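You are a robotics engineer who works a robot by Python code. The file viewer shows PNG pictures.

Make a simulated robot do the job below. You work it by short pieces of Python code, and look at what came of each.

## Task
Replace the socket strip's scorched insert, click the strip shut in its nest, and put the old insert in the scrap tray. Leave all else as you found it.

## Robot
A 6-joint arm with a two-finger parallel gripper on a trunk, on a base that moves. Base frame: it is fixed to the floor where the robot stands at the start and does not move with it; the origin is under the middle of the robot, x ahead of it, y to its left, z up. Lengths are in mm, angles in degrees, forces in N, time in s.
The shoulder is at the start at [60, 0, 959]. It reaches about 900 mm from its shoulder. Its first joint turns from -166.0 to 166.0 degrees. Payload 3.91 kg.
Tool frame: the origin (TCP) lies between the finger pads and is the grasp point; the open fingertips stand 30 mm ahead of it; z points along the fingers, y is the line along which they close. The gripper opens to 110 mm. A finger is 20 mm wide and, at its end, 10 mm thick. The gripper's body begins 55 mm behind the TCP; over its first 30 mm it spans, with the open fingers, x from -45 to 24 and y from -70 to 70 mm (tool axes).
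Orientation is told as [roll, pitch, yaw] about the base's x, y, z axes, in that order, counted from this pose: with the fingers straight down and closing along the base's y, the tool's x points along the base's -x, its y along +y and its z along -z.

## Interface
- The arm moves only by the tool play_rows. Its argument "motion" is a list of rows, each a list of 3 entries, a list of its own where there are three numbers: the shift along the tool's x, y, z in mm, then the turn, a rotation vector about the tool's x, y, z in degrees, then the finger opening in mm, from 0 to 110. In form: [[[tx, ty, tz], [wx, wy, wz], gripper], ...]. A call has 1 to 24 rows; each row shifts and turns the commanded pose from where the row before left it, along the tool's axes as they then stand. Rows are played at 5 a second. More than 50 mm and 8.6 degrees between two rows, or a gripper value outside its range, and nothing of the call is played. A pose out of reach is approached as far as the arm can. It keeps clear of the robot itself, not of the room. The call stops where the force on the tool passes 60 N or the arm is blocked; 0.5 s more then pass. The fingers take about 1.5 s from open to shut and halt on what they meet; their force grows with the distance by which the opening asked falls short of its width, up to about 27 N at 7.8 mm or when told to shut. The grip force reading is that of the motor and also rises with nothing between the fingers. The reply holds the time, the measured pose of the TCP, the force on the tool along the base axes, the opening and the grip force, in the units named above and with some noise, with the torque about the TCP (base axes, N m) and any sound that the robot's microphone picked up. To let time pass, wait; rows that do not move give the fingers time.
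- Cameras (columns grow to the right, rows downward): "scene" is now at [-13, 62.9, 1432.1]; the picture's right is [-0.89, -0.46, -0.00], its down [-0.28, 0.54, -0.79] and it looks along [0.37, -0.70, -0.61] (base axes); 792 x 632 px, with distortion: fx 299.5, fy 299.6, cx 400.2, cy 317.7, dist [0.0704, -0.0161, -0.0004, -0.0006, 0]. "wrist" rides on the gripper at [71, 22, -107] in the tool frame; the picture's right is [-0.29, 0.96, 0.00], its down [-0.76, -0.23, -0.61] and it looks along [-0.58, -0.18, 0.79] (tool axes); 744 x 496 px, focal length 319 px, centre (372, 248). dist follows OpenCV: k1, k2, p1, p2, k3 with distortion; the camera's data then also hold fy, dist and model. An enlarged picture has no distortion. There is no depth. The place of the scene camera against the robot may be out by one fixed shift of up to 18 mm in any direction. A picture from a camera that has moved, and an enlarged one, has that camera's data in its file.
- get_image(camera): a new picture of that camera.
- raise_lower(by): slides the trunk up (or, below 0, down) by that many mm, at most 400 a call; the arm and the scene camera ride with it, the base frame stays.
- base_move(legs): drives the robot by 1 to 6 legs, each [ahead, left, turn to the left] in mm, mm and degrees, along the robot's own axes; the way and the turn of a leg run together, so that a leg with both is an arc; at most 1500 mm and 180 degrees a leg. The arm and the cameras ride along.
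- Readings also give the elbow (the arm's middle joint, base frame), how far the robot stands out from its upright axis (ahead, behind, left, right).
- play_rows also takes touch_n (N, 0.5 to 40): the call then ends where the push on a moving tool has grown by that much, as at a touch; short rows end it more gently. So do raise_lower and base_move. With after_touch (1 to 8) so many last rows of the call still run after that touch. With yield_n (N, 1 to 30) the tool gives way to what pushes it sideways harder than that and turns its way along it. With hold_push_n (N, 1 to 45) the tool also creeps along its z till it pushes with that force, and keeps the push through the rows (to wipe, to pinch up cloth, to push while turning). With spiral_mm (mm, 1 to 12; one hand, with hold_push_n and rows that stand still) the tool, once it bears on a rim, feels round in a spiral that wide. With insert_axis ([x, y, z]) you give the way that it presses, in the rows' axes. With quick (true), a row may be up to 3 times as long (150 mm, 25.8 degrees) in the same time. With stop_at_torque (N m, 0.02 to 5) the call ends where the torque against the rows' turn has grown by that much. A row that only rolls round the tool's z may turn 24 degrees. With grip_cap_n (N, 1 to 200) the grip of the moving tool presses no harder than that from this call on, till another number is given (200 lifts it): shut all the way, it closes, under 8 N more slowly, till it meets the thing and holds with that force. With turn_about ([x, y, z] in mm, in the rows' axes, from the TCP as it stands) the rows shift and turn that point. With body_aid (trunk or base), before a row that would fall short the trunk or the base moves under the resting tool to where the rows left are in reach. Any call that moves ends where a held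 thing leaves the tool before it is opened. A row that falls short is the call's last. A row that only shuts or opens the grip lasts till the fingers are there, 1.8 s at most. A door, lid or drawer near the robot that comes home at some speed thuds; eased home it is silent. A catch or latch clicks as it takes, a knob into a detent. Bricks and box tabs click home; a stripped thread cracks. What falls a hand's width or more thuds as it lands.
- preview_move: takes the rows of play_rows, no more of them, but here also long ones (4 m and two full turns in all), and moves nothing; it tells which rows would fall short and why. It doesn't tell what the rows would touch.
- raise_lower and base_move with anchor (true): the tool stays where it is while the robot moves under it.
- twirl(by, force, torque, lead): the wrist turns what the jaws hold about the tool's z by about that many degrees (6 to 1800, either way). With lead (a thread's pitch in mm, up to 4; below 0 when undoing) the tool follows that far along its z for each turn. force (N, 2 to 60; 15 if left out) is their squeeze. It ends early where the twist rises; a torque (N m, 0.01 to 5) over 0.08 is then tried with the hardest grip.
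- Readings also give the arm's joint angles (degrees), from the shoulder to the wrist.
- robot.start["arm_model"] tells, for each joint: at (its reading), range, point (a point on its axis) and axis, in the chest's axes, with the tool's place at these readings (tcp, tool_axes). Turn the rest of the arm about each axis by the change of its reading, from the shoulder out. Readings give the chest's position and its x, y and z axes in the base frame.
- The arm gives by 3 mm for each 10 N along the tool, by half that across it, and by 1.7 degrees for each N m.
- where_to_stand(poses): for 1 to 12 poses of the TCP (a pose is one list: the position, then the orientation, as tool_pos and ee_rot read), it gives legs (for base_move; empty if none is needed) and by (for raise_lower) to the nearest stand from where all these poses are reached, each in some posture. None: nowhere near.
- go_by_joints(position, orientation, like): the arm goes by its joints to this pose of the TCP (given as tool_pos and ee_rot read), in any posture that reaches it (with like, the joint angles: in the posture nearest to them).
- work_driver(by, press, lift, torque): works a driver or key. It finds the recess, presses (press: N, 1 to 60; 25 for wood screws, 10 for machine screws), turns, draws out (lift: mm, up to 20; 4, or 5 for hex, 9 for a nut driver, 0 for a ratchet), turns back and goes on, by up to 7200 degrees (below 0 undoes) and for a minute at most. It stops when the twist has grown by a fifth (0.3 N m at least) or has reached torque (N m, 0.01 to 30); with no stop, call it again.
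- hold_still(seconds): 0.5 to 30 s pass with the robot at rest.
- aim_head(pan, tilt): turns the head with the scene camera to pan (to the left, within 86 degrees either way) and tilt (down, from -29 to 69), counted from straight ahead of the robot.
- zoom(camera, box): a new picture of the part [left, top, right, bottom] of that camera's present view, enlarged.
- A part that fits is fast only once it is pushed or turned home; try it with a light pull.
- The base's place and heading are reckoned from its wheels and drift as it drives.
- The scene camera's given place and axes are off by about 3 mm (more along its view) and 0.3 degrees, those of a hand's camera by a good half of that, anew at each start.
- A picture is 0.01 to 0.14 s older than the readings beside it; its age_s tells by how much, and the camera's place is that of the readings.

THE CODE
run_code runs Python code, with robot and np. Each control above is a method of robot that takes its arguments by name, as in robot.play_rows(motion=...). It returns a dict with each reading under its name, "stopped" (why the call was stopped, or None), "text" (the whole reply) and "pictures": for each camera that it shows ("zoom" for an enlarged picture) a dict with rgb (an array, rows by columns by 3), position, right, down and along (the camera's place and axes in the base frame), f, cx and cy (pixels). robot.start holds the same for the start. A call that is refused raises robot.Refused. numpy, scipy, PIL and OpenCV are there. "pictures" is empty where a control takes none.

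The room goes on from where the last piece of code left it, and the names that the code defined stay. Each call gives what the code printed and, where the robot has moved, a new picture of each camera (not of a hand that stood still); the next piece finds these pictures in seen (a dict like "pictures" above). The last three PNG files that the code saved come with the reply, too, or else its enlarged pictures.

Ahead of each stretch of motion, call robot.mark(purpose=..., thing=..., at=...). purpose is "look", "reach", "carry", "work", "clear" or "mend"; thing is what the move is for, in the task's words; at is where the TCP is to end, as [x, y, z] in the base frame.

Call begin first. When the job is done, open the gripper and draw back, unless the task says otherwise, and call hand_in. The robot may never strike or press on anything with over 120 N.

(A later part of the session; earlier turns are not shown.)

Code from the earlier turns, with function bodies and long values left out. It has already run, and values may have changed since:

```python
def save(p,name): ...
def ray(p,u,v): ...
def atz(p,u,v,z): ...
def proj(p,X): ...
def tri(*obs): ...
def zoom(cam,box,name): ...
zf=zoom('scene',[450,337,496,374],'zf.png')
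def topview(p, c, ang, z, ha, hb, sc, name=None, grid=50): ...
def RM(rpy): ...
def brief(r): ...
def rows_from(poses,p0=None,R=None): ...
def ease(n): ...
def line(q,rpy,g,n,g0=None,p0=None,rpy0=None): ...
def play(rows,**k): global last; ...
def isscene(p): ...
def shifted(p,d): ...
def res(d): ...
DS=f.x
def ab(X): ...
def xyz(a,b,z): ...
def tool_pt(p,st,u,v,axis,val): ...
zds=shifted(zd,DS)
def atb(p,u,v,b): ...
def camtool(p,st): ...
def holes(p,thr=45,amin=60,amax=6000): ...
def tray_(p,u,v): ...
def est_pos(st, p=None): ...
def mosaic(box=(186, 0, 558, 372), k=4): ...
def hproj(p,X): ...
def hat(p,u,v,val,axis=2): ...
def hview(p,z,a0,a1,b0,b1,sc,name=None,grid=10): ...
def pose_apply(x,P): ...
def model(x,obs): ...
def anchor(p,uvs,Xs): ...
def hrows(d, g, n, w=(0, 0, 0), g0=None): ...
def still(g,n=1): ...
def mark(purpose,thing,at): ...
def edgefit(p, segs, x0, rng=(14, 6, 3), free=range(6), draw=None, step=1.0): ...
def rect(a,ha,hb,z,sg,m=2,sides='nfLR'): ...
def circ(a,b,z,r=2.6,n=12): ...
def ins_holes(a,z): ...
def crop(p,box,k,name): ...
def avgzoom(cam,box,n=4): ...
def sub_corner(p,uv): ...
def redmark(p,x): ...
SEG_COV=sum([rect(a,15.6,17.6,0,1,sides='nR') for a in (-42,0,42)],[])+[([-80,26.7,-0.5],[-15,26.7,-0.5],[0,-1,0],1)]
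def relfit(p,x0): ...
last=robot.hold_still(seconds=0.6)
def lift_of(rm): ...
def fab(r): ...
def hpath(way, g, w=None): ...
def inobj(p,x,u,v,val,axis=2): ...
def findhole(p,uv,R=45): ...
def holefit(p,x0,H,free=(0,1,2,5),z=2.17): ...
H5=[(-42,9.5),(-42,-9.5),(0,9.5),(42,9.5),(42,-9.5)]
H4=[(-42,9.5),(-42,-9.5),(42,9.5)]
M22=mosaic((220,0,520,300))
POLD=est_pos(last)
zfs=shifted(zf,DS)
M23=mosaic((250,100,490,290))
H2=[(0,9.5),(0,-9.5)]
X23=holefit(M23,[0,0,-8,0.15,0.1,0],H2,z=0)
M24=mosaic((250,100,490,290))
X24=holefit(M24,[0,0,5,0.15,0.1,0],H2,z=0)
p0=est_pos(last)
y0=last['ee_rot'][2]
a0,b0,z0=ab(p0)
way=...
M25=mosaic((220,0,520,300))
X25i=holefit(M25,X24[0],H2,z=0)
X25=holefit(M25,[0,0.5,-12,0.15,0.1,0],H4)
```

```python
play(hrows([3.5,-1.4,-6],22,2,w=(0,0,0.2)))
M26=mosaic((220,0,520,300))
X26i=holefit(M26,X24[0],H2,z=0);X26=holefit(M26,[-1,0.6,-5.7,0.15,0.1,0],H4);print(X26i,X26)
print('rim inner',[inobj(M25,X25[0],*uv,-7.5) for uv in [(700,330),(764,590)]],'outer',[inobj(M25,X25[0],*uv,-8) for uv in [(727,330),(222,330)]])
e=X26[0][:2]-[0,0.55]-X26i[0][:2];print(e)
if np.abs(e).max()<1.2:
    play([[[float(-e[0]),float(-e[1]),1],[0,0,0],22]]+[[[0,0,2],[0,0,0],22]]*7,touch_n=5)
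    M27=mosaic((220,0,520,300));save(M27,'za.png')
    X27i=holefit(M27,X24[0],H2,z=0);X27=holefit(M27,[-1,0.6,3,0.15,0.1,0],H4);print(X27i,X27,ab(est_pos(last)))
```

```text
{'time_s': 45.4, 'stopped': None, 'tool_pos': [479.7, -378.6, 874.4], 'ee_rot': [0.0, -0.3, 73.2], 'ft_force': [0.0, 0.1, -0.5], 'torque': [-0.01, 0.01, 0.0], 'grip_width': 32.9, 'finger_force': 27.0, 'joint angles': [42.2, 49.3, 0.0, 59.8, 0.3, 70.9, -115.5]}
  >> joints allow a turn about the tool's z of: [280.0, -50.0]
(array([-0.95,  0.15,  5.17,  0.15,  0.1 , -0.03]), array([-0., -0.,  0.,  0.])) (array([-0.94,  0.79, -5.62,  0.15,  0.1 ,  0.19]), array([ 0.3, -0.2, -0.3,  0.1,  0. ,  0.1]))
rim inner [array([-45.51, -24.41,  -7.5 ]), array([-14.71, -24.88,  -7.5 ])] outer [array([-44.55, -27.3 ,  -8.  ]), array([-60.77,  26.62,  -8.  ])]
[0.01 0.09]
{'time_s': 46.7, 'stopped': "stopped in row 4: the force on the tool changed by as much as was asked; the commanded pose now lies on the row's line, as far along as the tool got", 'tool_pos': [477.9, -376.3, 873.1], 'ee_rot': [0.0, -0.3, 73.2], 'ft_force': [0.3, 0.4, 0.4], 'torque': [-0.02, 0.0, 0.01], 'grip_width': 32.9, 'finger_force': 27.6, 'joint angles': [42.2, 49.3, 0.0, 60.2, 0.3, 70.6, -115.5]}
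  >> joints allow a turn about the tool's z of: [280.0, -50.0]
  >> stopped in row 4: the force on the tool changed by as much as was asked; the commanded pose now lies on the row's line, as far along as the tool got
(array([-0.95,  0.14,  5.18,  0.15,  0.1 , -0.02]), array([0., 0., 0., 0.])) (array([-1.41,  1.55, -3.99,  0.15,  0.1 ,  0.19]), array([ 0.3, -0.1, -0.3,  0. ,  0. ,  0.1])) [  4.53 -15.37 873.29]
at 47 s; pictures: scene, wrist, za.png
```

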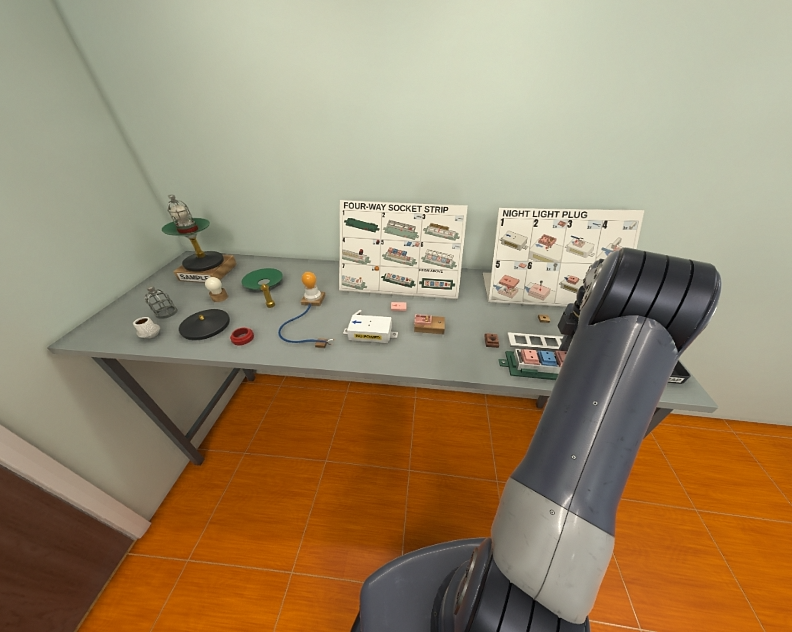

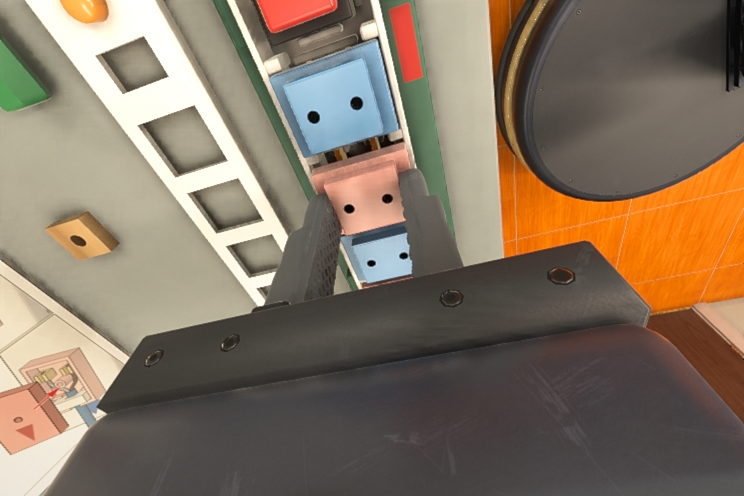

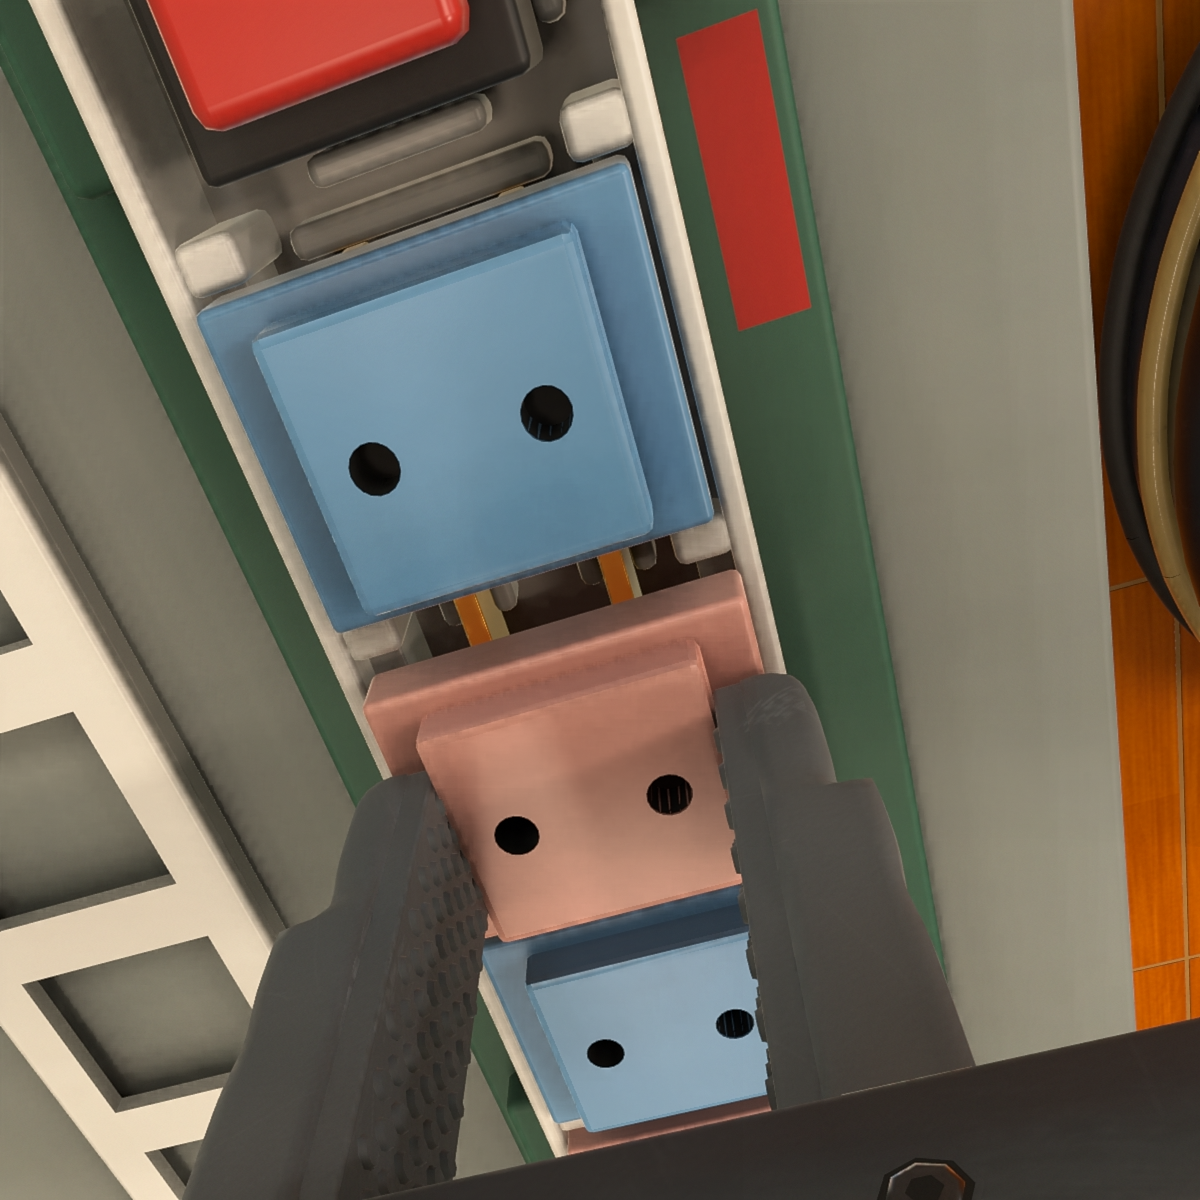

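```python
play(hrows([-0.45,1.0,0.3],22,1,w=(0,0,0.2))+still(22,1))
M28=mosaic((220,0,520,300))
X28=holefit(M28,[-1,0.6,-4.2,0.15,0.1,0],H4);print(X28)
e=X28[0][:2]-[0,0.4]-X27i[0][:2];print(e)
if np.abs(e).max()<0.9:
    play([[[float(-e[0]*0.7),float(-e[1]*0.7),0.2],[0,0,0],22]]+[[[0,0,2],[0,0,0],22]]*7,touch_n=5)
    M29=mosaic((220,0,520,300));save(M29,'za.png')
    X29i=holefit(M29,X24[0],H2,z=0);X29=holefit(M29,[-1,0.6,1,0.15,0.1,0],H4);print(X29i,X29,ab(est_pos(last)))
```

```text
{'time_s': 47.3, 'stopped': None, 'tool_pos': [479.4, -378.8, 874.2], 'ee_rot': [0.0, -0.3, 72.7], 'ft_force': [0.3, -0.6, -0.5], 'torque': [0.01, -0.01, 0.02], 'grip_width': 32.9, 'finger_force': 26.6, 'joint angles': [42.1, 49.5, 0.0, 59.9, 0.3, 70.7, -114.9]}
  >> joints allow a turn about the tool's z of: [280.0, -50.0]
(array([-1.66,  0.52, -3.58,  0.15,  0.1 , -0.34]), array([ 0.3, -0.1, -0.3,  0. ,  0. ,  0.1]))
[-0.7  -0.02]
{'time_s': 49.1, 'stopped': "stopped in row 7: the force on the tool changed by as much as was asked; the commanded pose now lies on the row's line, as far along as the tool got", 'tool_pos': [478.6, -378.6, 866.2], 'ee_rot': [0.0, -0.3, 72.7], 'ft_force': [0.3, 0.1, -0.6], 'torque': [0.0, -0.01, 0.02], 'grip_width': 32.9, 'finger_force': 26.8, 'joint angles': [42.2, 49.9, 0.0, 60.2, 0.3, 69.9, -115.0]}
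  >> joints allow a turn about the tool's z of: [280.0, -50.0]
  >> stopped in row 7: the force on the tool changed by as much as was asked; the commanded pose now lies on the row's line, as far along as the tool got
(array([-0.94,  0.15,  5.15,  0.15,  0.1 , -0.03]), array([ 0., -0.,  0.,  0.])) (array([-0.66,  0.51,  2.52,  0.15,  0.1 , -0.32]), array([ 0.4, -0.2, -0.4,  0. ,  0. ,  0.2])) [  3.32 -14.25 866.79]
at 49 s; pictures: scene, wrist, za.png
```

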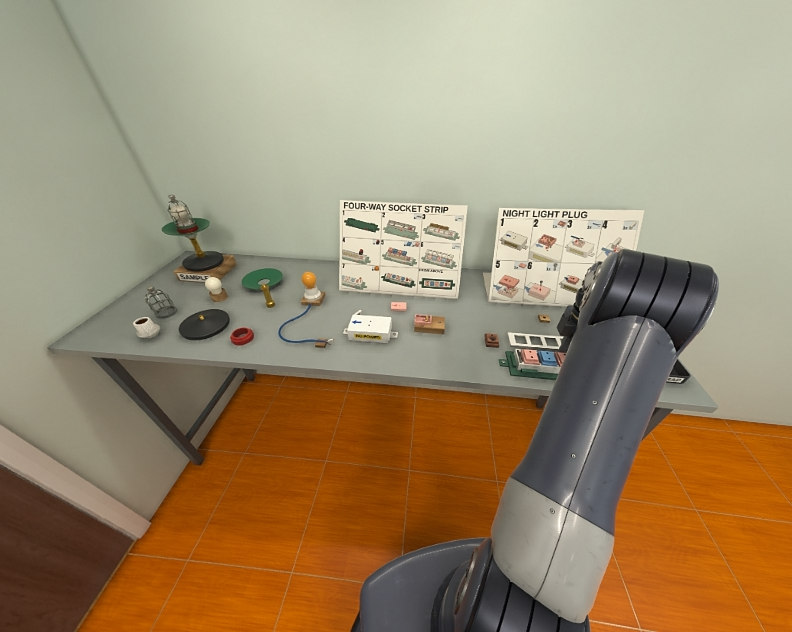

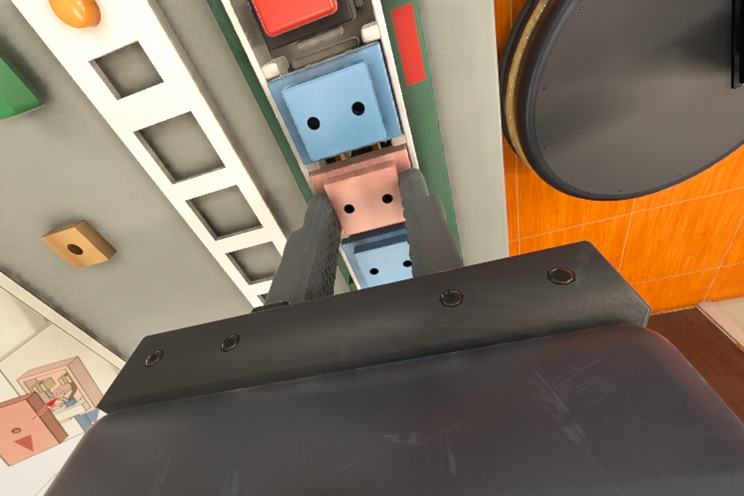

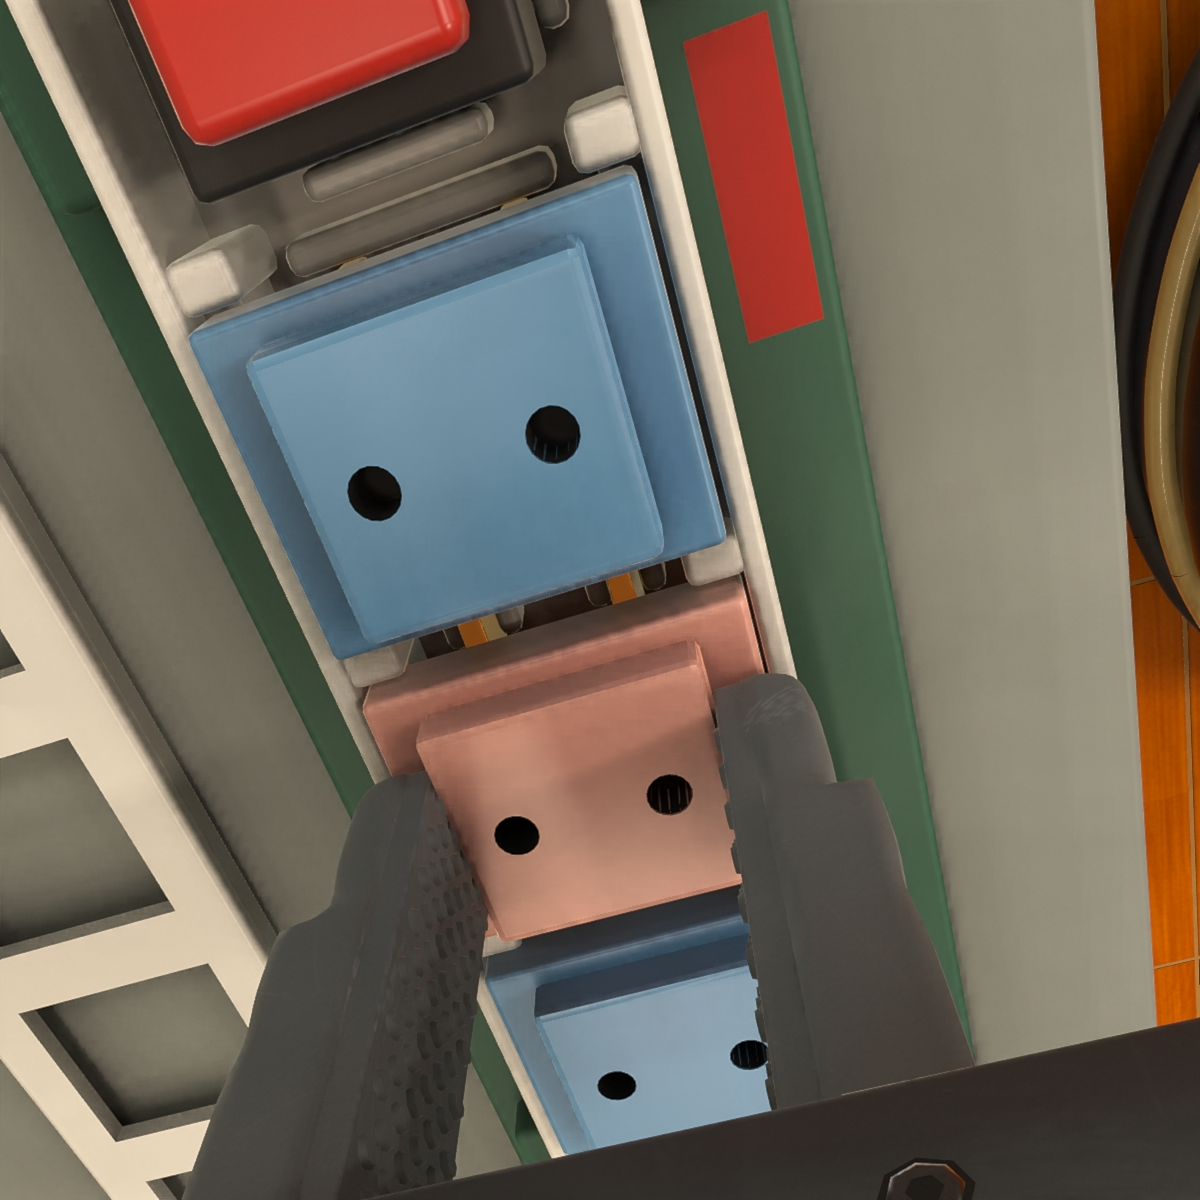

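```python
mark('work',"new insert",xyz(3.3,-14.2,866.2))
play(hrows([0,0,-6.5],22,3))
M30=mosaic((220,0,520,300))
print(holefit(M30,X24[0],H2,z=0),holefit(M30,[-1,0.6,3,0.15,0.1,0],H4))
play(hrows([0,0,6.0],22,2))
M31=mosaic((220,0,520,300));save(M31,'za.png')
print(holefit(M31,X24[0],H2,z=0),holefit(M31,[-1,0.6,3,0.15,0.1,0],H4),ab(est_pos(last)))
MC=mosaic((20,0,320,300))
SEG_COV2=sum([rect(a,15.6,17.6,0,1,sides='nR') for a in (-42,0)],[])+rect(42,15.6,17.6,0,1,sides='n')+[([-80,26.7,-0.5],[40,26.7,-0.5],[0,-1,0],1)]
XC=edgefit(MC,SEG_COV2,[-1,92.3,-28.5,0.15,0.1,-0.3],rng=(20,8,3),draw='zb.png');print(XC)
```

```text
{'time_s': 49.9, 'stopped': None, 'tool_pos': [479.1, -378.4, 866.1], 'ee_rot': [-0.1, -0.3, 72.7], 'ft_force': [-0.3, 1.4, 14.2], 'torque': [0.09, 0.06, -0.03], 'grip_width': 32.9, 'finger_force': 27.4, 'joint angles': [42.2, 50.1, 0.0, 60.1, 0.3, 69.8, -115.0]}
  >> joints allow a turn about the tool's z of: [280.0, -50.0]
(array([-0.99,  0.12,  5.26,  0.15,  0.1 , -0.03]), array([ 0.,  0., -0.,  0.])) (array([-0.95,  0.12,  2.66,  0.15,  0.1 , -0.31]), array([ 0.3, -0. , -0.3, -0.1, -0. ,  0.1]))
{'time_s': 50.8, 'stopped': None, 'tool_pos': [479.0, -378.6, 866.2], 'ee_rot': [-0.1, -0.3, 72.8], 'ft_force': [0.7, 0.9, 1.3], 'torque': [0.02, -0.02, 0.0], 'grip_width': 32.9, 'finger_force': 26.8, 'joint angles': [42.2, 49.9, 0.0, 60.2, 0.3, 69.9, -115.1]}
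  >> joints allow a turn about the tool's z of: [280.0, -50.0]
(array([-0.93,  0.15,  5.14,  0.15,  0.1 , -0.03]), array([0., 0., 0., 0.])) (array([-0.76,  0.18,  2.6 ,  0.15,  0.1 , -0.3 ]), array([ 0.4, -0.1, -0.4, -0. , -0. ,  0.2])) [  3.44 -13.36 865.96]
(array([ -0.84,  91.49, -29.26,  -0.06,   0.25,  -0.32]), 267, 267, 0.01)
at 51 s; pictures: scene, wrist, za.png, zb.png
```

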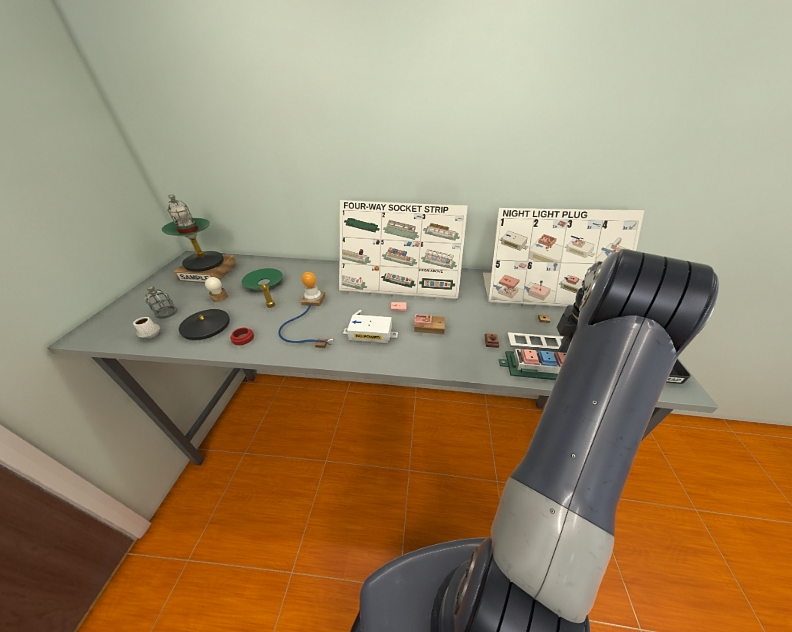

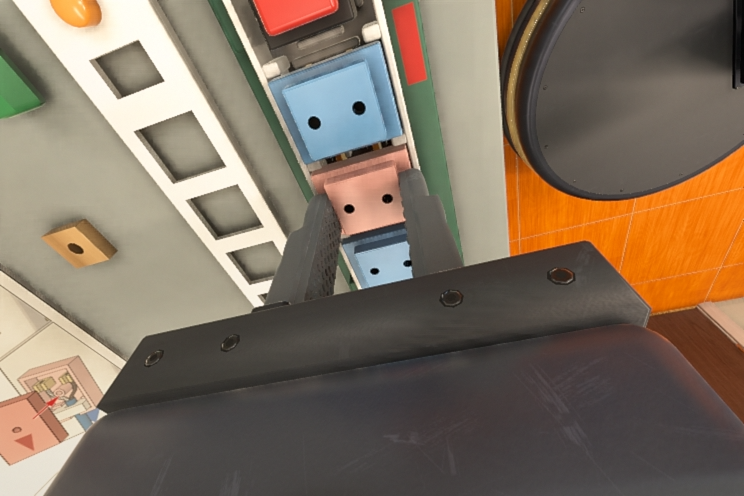

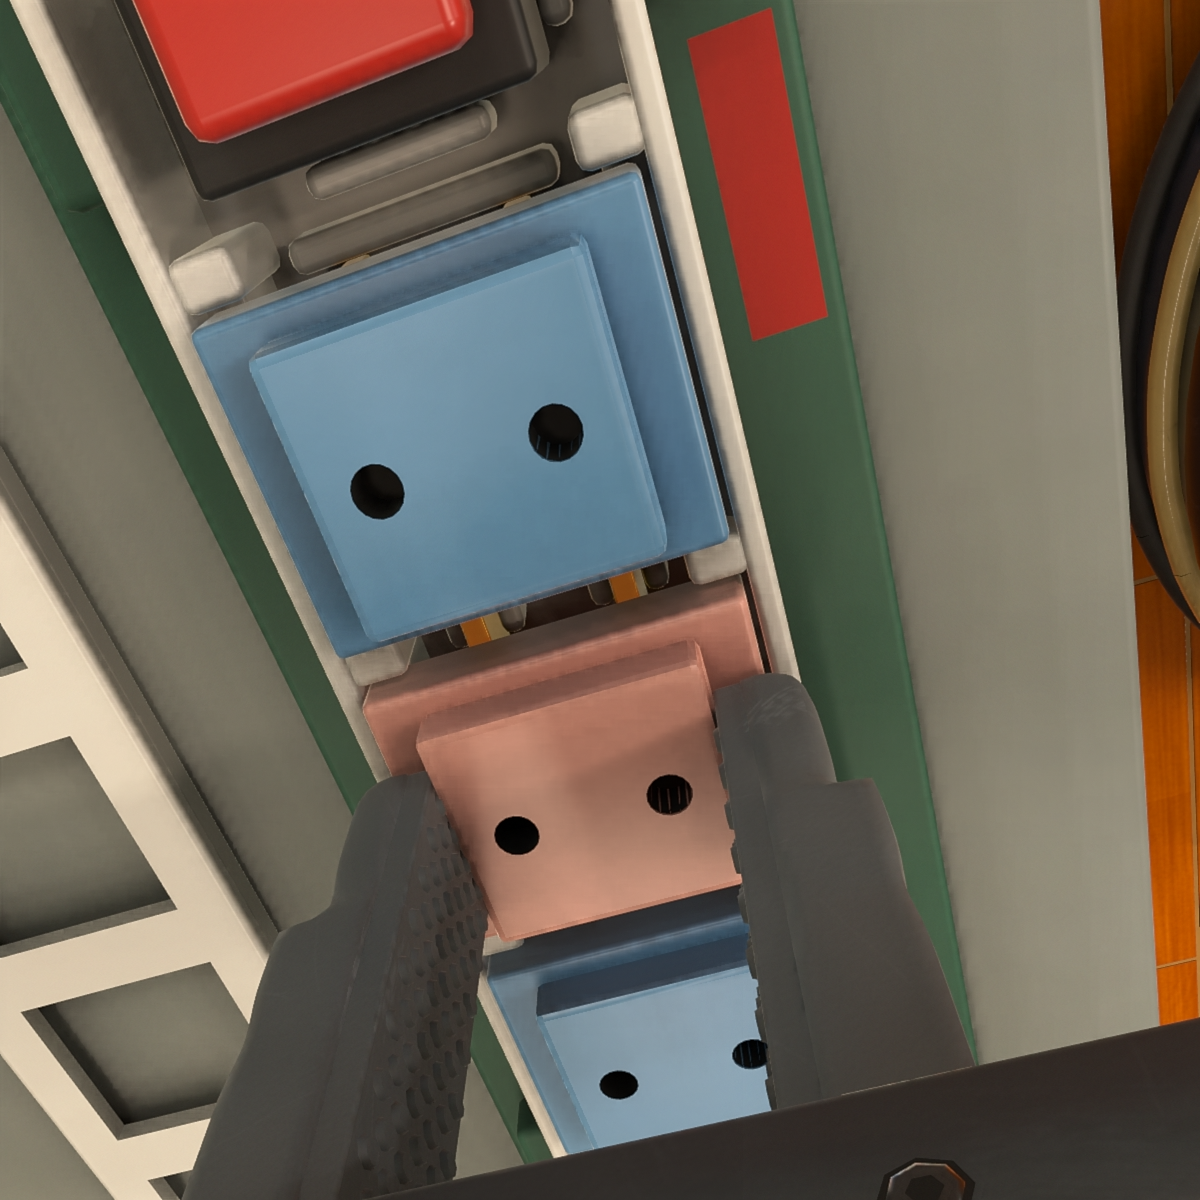

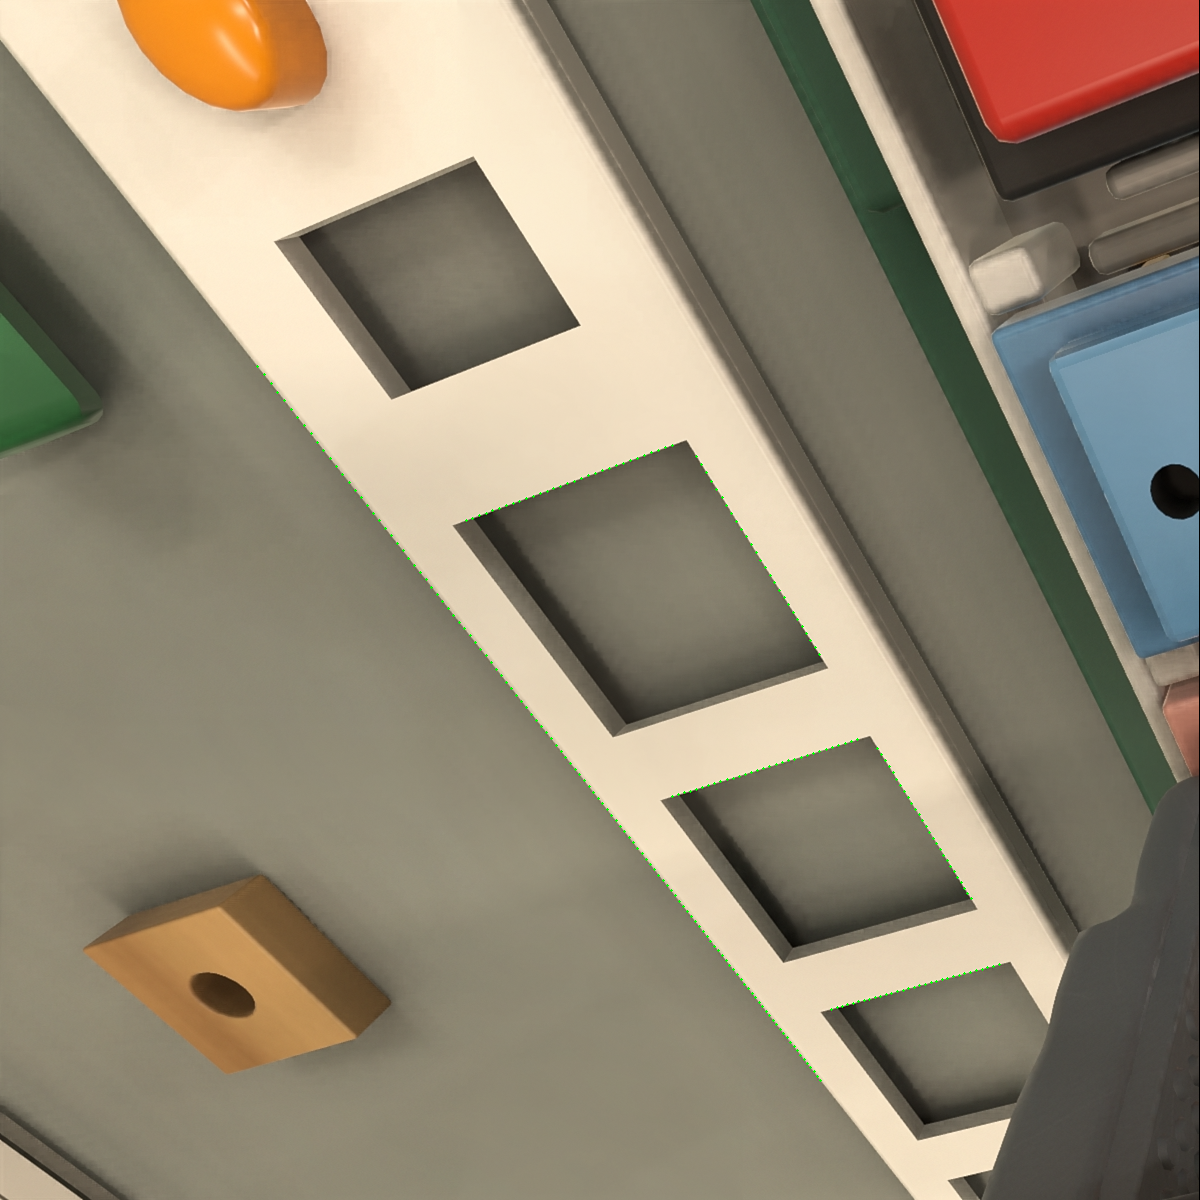

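```python
mark('clear',"new insert",xyz(3,-14,880))
play(still(44,1))
mark('reach',"socket strip's cover",xyz(1,77.8,833))
way=[[0,0,7],[0,4,17],[-0.5,24,22],[-1.2,54,21],[-2,80,14],[-2.4,90,-2],[-2.4,91.4,-16],[-2.4,91.4,-23]]
rows=hpath(way,[44,48,56,64,64,64,64,64]);rows[3][1]=[0,0.1,-0.3]
play(rows);print(ab(est_pos(last)))
M32=mosaic((220,0,520,300));X32=edgefit(M32,SEG_COV,[1.6,0,-6,0.15,0.1,0],rng=(20,8,3),draw='za.png');print(X32)
M32s=mosaic((444,0,744,300));save(M32s,'zb.png')
zz=zoom('scene',[497,320,577,384],'zc.png')
```

```text
{'time_s': 51.3, 'stopped': None, 'tool_pos': [478.9, -380.0, 865.7], 'ee_rot': [0.0, -0.3, 72.7], 'ft_force': [-1.4, 0.0, -0.7], 'torque': [-0.01, 0.02, 0.0], 'grip_width': 43.9, 'finger_force': 0.1, 'joint angles': [42.3, 50.0, 0.0, 60.3, 0.3, 69.8, -115.1]}
  >> mean force: [0.13, 0.19, 0.95]
  >> joints allow a turn about the tool's z of: [280.0, -50.0]
{'time_s': 53.4, 'stopped': None, 'tool_pos': [565.3, -408.6, 842.1], 'ee_rot': [-0.1, -0.2, 73.0], 'ft_force': [-0.2, -0.4, -0.4], 'torque': [0.01, 0.02, 0.02], 'grip_width': 63.8, 'finger_force': 0.1, 'joint angles': [39.0, 66.5, 0.0, 32.7, 0.1, 80.7, -112.1]}
  >> joints allow a turn about the tool's z of: [280.0, -60.0]
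[  0.04  77.15 842.14]
(array([ 2.47,  0.15, -5.06,  0.07,  0.15,  0.04]), 239, 239, 0.01)
at 53 s; pictures: scene, wrist, za.png, zb.png, zc.png
```

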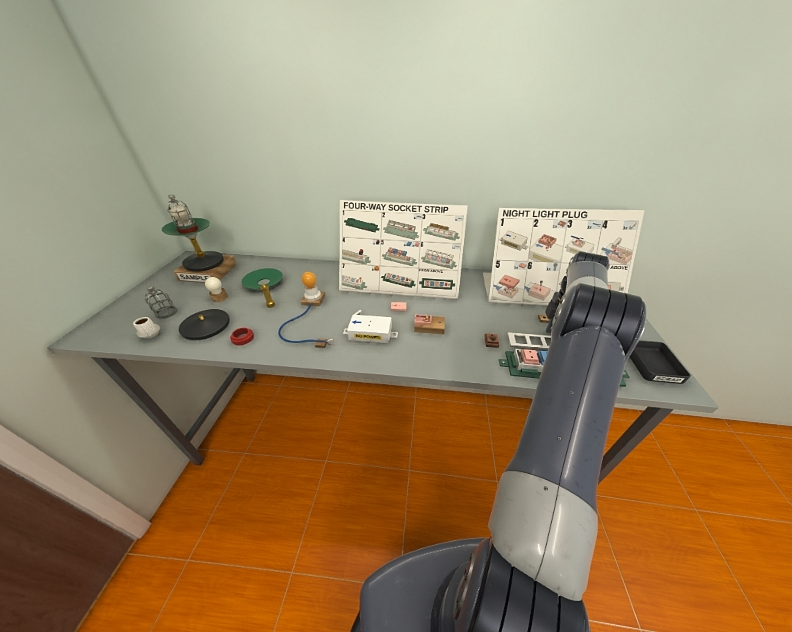

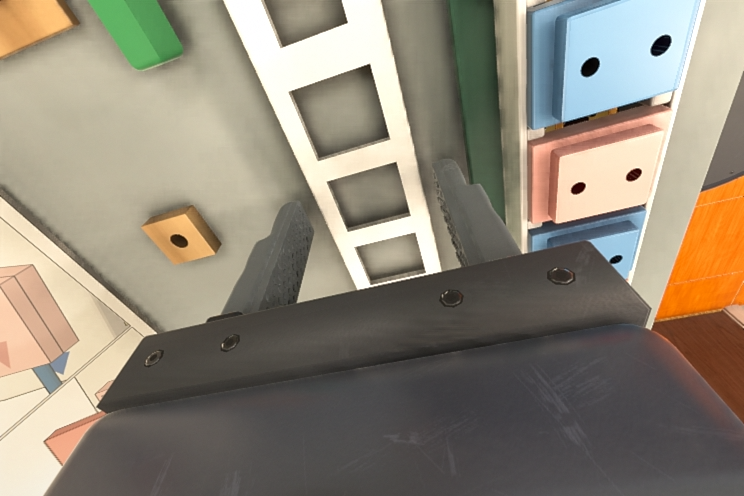

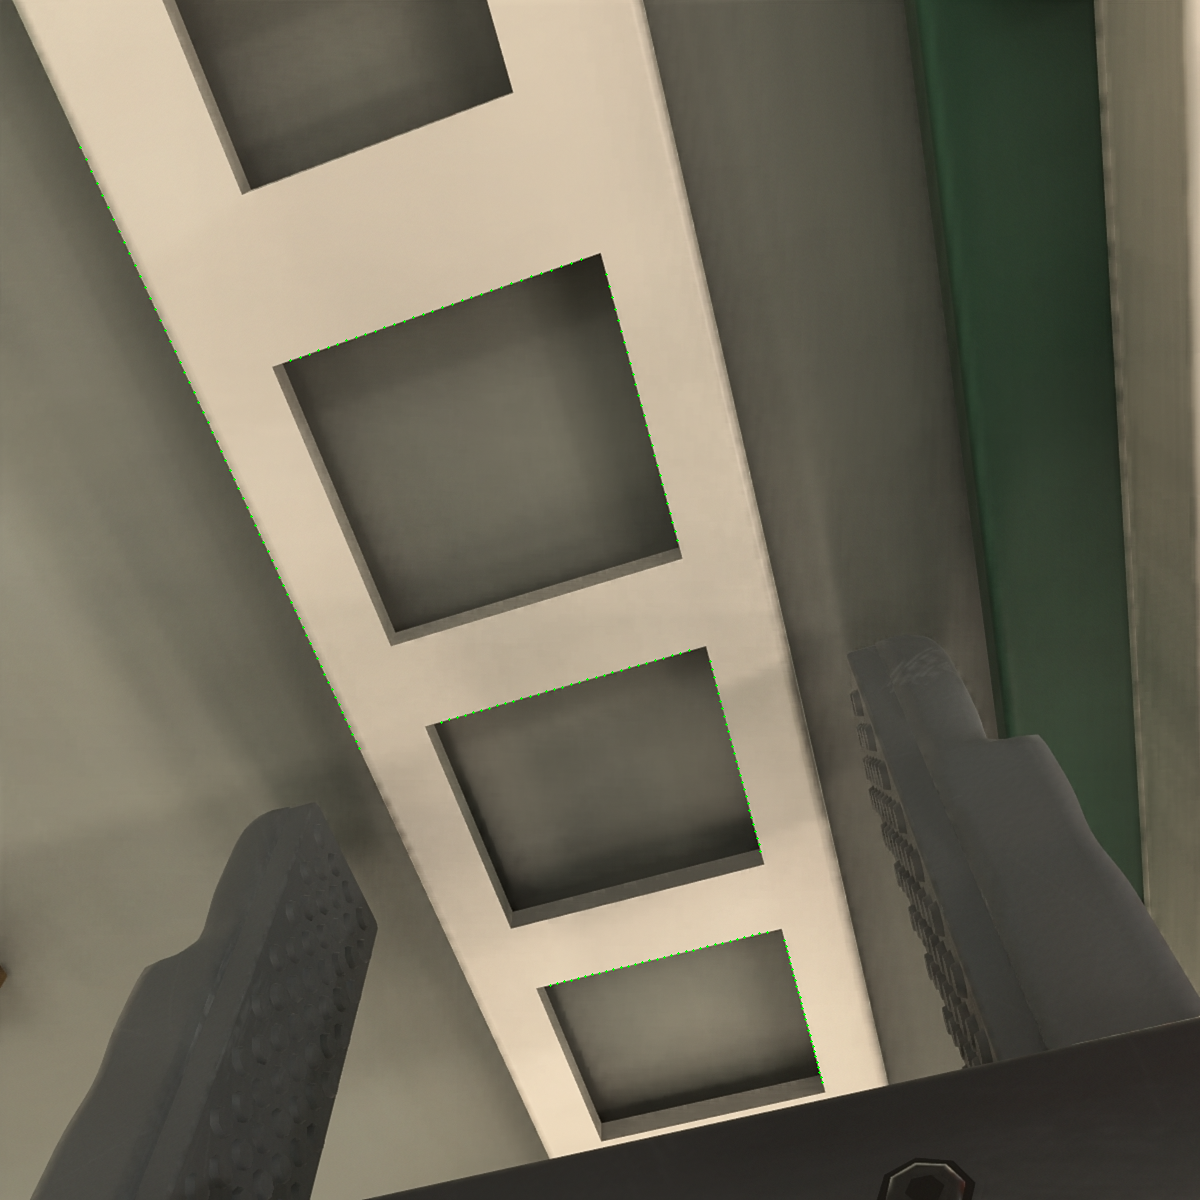

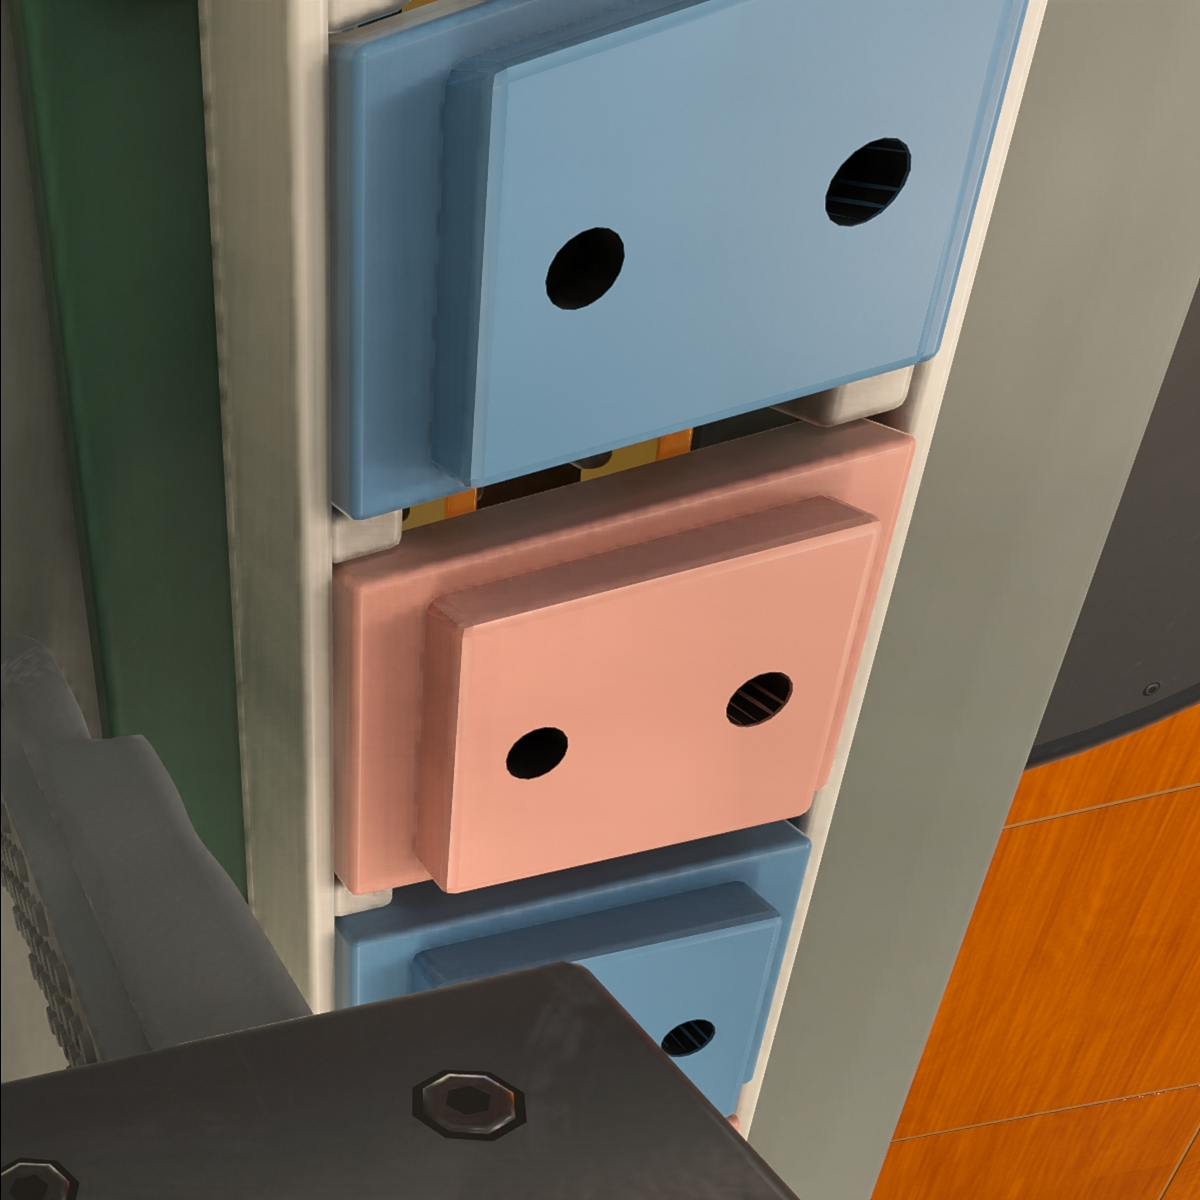

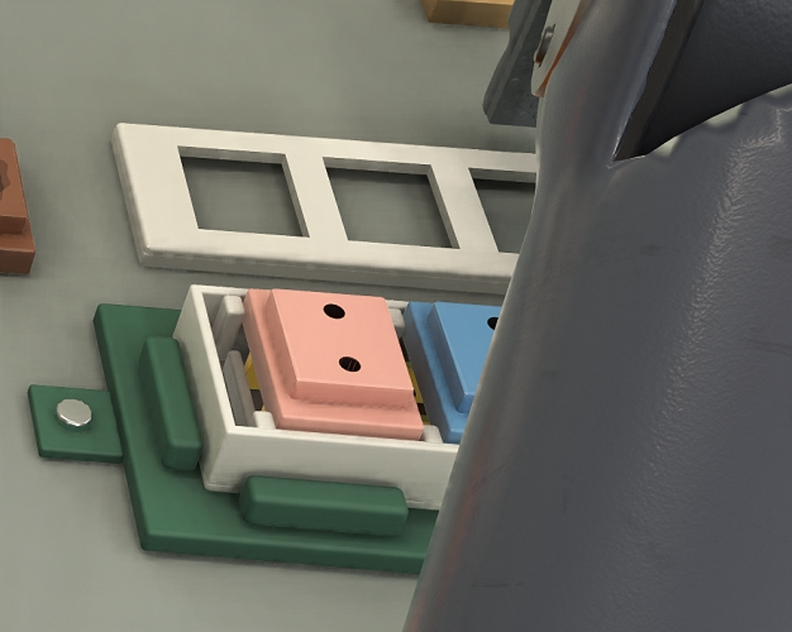

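```python
play(hrows([0.6,0,-9.7],64,2)+still(36,2))
M33=mosaic((220,0,520,300));X33=edgefit(M33,SEG_COV,[1.8,0.1,4.7,0.15,0.1,0]);print(X33,ab(est_pos(last)))
assert 52.5<last['grip_width']<54 and 3.8<X33[0][2]<6
mark('carry',"socket strip's cover",xyz(1,-14,864.3))
way=[[0,0,6],[0,0,26],[0,-4,48],[0,-22,59],[0,-52,61],[0,-78,58],[0,-90,52],[0,-91.4,47],[0,-91.4,44]]
play(hpath(way,36)+still(36,1));print(ab(est_pos(last)))
M34=mosaic((220,0,520,300));X34=edgefit(M34,SEG_COV,X33[0],draw='za.png');print(X34)
XB=holefit(M34,[1.8,0,-8,0.15,0.1,0],H5);print(XB)
zz=zoom('scene',[497,335,557,383],'zb.png')
```

```text
{'time_s': 54.7, 'stopped': None, 'tool_pos': [563.9, -408.0, 831.7], 'ee_rot': [0.0, -0.2, 73.0], 'ft_force': [0.4, 0.7, 0.8], 'torque': [0.0, -0.01, -0.02], 'grip_width': 53.3, 'finger_force': 27.2, 'joint angles': [38.9, 67.0, 0.0, 33.5, 0.1, 79.5, -112.0]}
  >> mean force: [-0.43, -0.01, -0.07]
  >> joints allow a turn about the tool's z of: [280.0, -60.0]
(array([ 1.25,  0.1 ,  5.01,  0.14,  0.14, -0.  ]), 234, 239, 0.01) [  1.03  76.34 831.67]
{'time_s': 56.8, 'stopped': None, 'tool_pos': [477.0, -381.3, 877.8], 'ee_rot': [0.0, -0.2, 73.0], 'ft_force': [-0.1, 0.4, 0.1], 'torque': [-0.03, -0.02, -0.02], 'grip_width': 53.3, 'finger_force': 27.0, 'joint angles': [42.3, 49.3, 0.0, 59.4, 0.1, 71.3, -115.4]}
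  >> joints allow a turn about the tool's z of: [280.0, -50.0]
[  0.77 -14.3  877.82]
(array([ 1.26,  0.11,  4.97,  0.13,  0.1 , -0.02]), 234, 239, 0.01)
(array([ 0.77,  0.25, -8.64,  0.15,  0.1 ,  0.06]), array([ 0.2, -0.3, -0.3, -0.1,  0.4,  0.7,  0.1, -0.2, -0.3, -0.1]))
at 57 s; pictures: scene, wrist, za.png, zb.png
```

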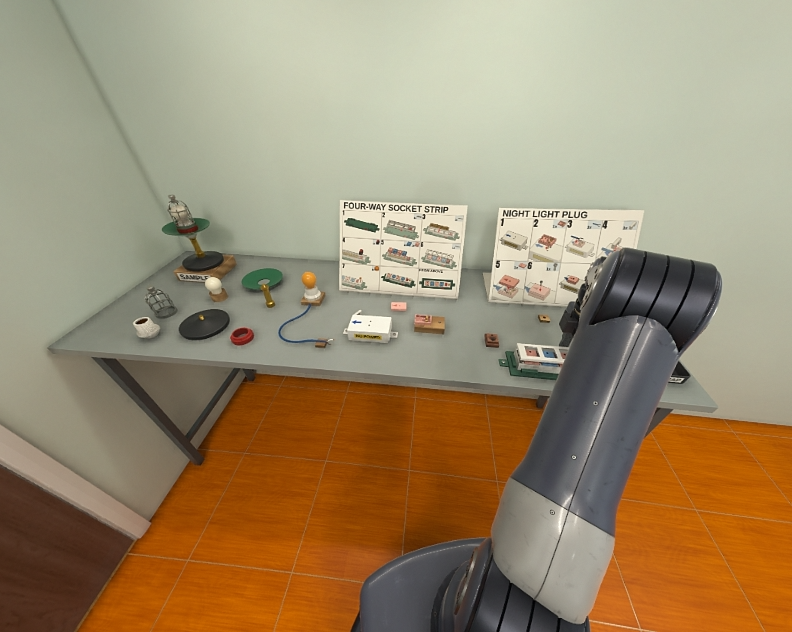

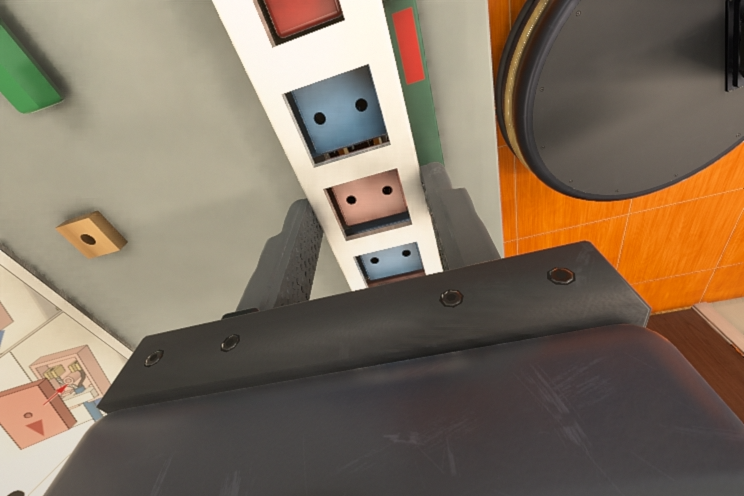

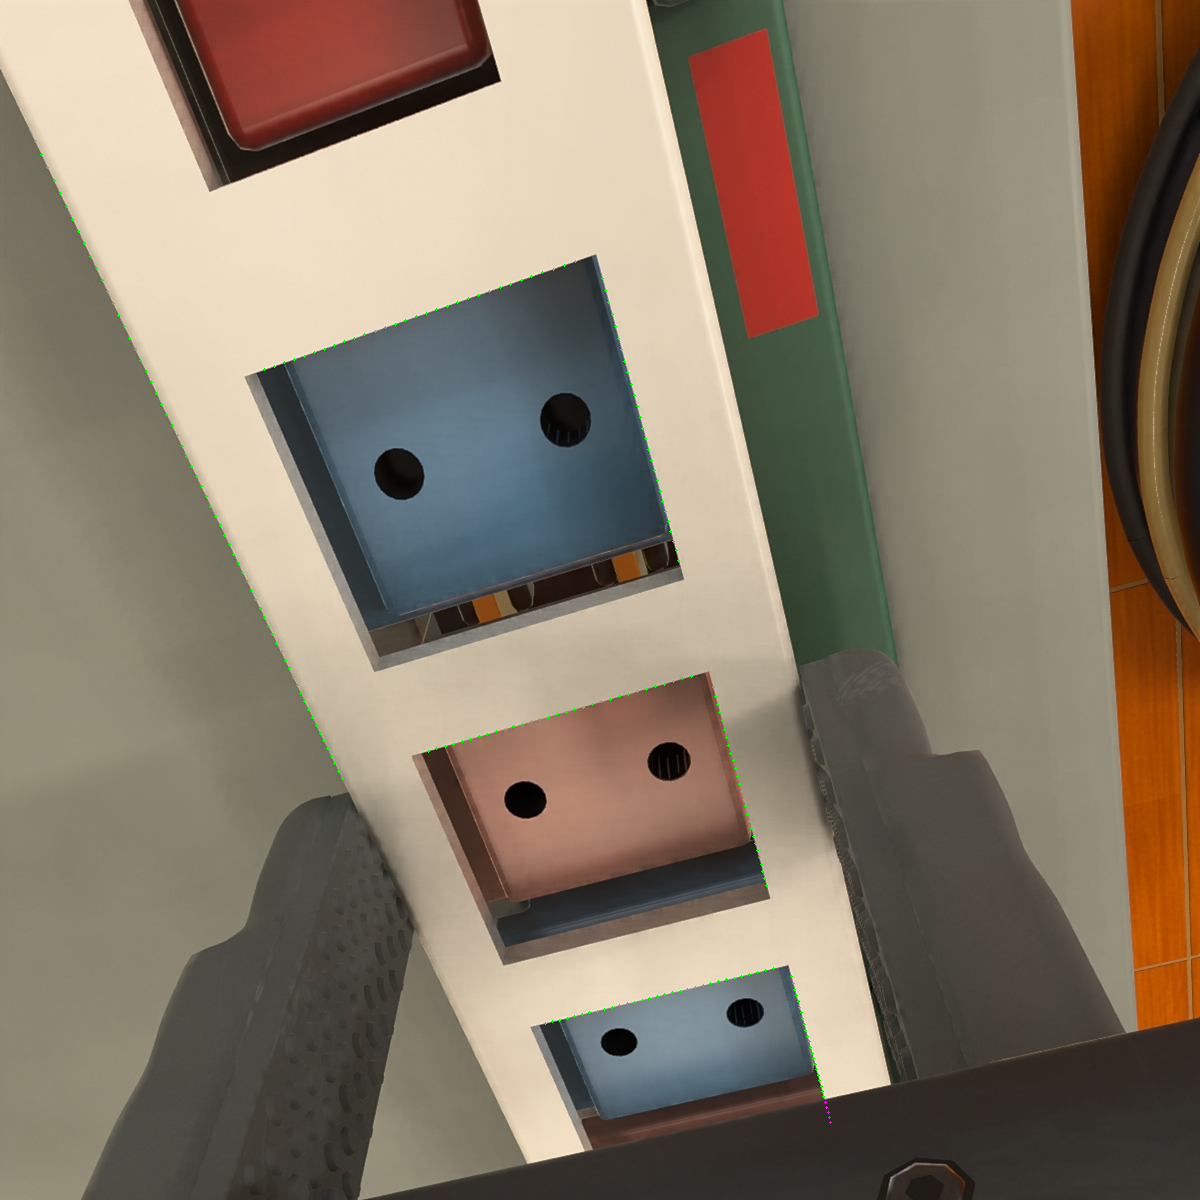

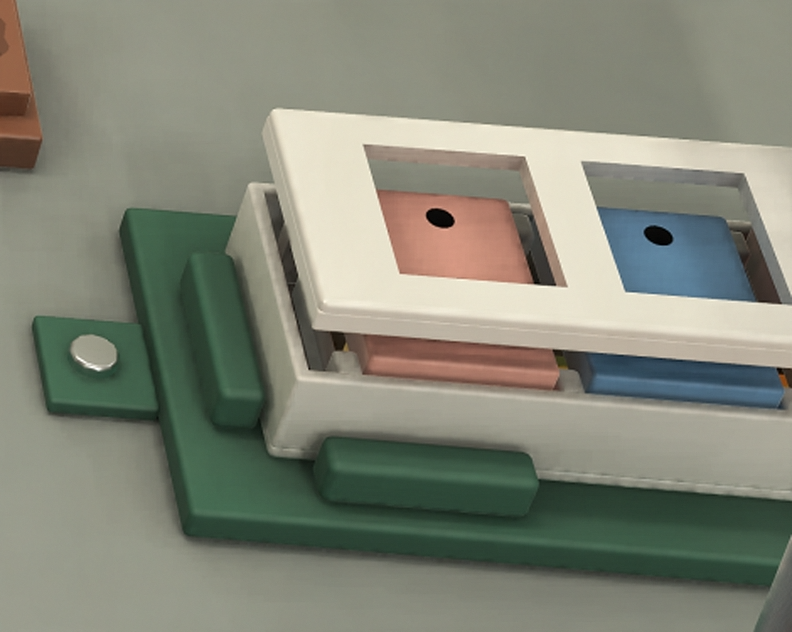

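```python
play(hrows([-0.6,-0.05,-4],36,1)+still(36,1))
M35=mosaic((220,0,520,300));X35=edgefit(M35,SEG_COV,X33[0]);XB=holefit(M35,[1.3,0.3,-4.6,0.15,0.1,0],H5);print(X35,XB)
e=XB[0][:2]-[0.12,0.22]-X35[0][:2];print(e)
if np.abs(e).max()<0.7 and abs(XB[0][5]-X35[0][5])<0.25:
    play([[[float(-e[0]*0.7),float(-e[1]*0.7),0.5],[0,0,0],36]]+[[[0,0,2],[0,0,0],36]]*7,touch_n=5)
    M36=mosaic((220,0,520,300));X36=edgefit(M36,SEG_COV,X33[0]);XB=holefit(M36,[1.3,0.3,2,0.15,0.1,0],H5);print(X36,XB,ab(est_pos(last)));save(M36,'za.png')
zz=zoom('scene',[497,335,557,383],'zb.png')
```

```text
{'time_s': 57.3, 'stopped': None, 'tool_pos': [477.6, -381.0, 874.1], 'ee_rot': [0.0, -0.2, 73.0], 'ft_force': [0.7, 0.2, 0.1], 'torque': [0.02, 0.0, -0.02], 'grip_width': 53.3, 'finger_force': 27.1, 'joint angles': [42.4, 49.6, 0.0, 59.5, 0.1, 70.9, -115.6]}
  >> joints allow a turn about the tool's z of: [280.0, -50.0]
(array([ 1.26,  0.11,  4.97,  0.14,  0.11, -0.01]), 234, 239, 0.01) (array([ 1.95,  0.52, -4.36,  0.15,  0.1 ,  0.05]), array([ 0.3, -0.3, -0.4, -0.1,  0.4,  0.6,  0.1, -0.2, -0.3,  0. ]))
[0.57 0.19]
{'time_s': 59.3, 'stopped': "stopped in row 7: the force on the tool changed by as much as was asked; the commanded pose now lies on the row's line, as far along as the tool got", 'tool_pos': [478.1, -380.5, 865.3], 'ee_rot': [0.0, -0.2, 73.0], 'ft_force': [0.5, -0.8, -0.4], 'torque': [-0.03, 0.0, -0.03], 'grip_width': 53.3, 'finger_force': 27.2, 'joint angles': [42.4, 50.0, 0.0, 60.2, 0.1, 69.8, -115.5]}
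  >> joints allow a turn about the tool's z of: [280.0, -50.0]
  >> stopped in row 7: the force on the tool changed by as much as was asked; the commanded pose now lies on the row's line, as far along as the tool got
(array([ 1.26,  0.12,  5.  ,  0.11,  0.13, -0.01]), 234, 239, 0.01) (array([ 1.66,  0.78,  3.67,  0.15,  0.1 , -0.02]), array([ 0.2, -0.1, -0.2, -0. ,  0. ,  0.1,  0.1, -0. , -0.1,  0.1])) [  1.05 -14.75 865.17]
at 59 s; pictures: scene, wrist, za.png, zb.png
```

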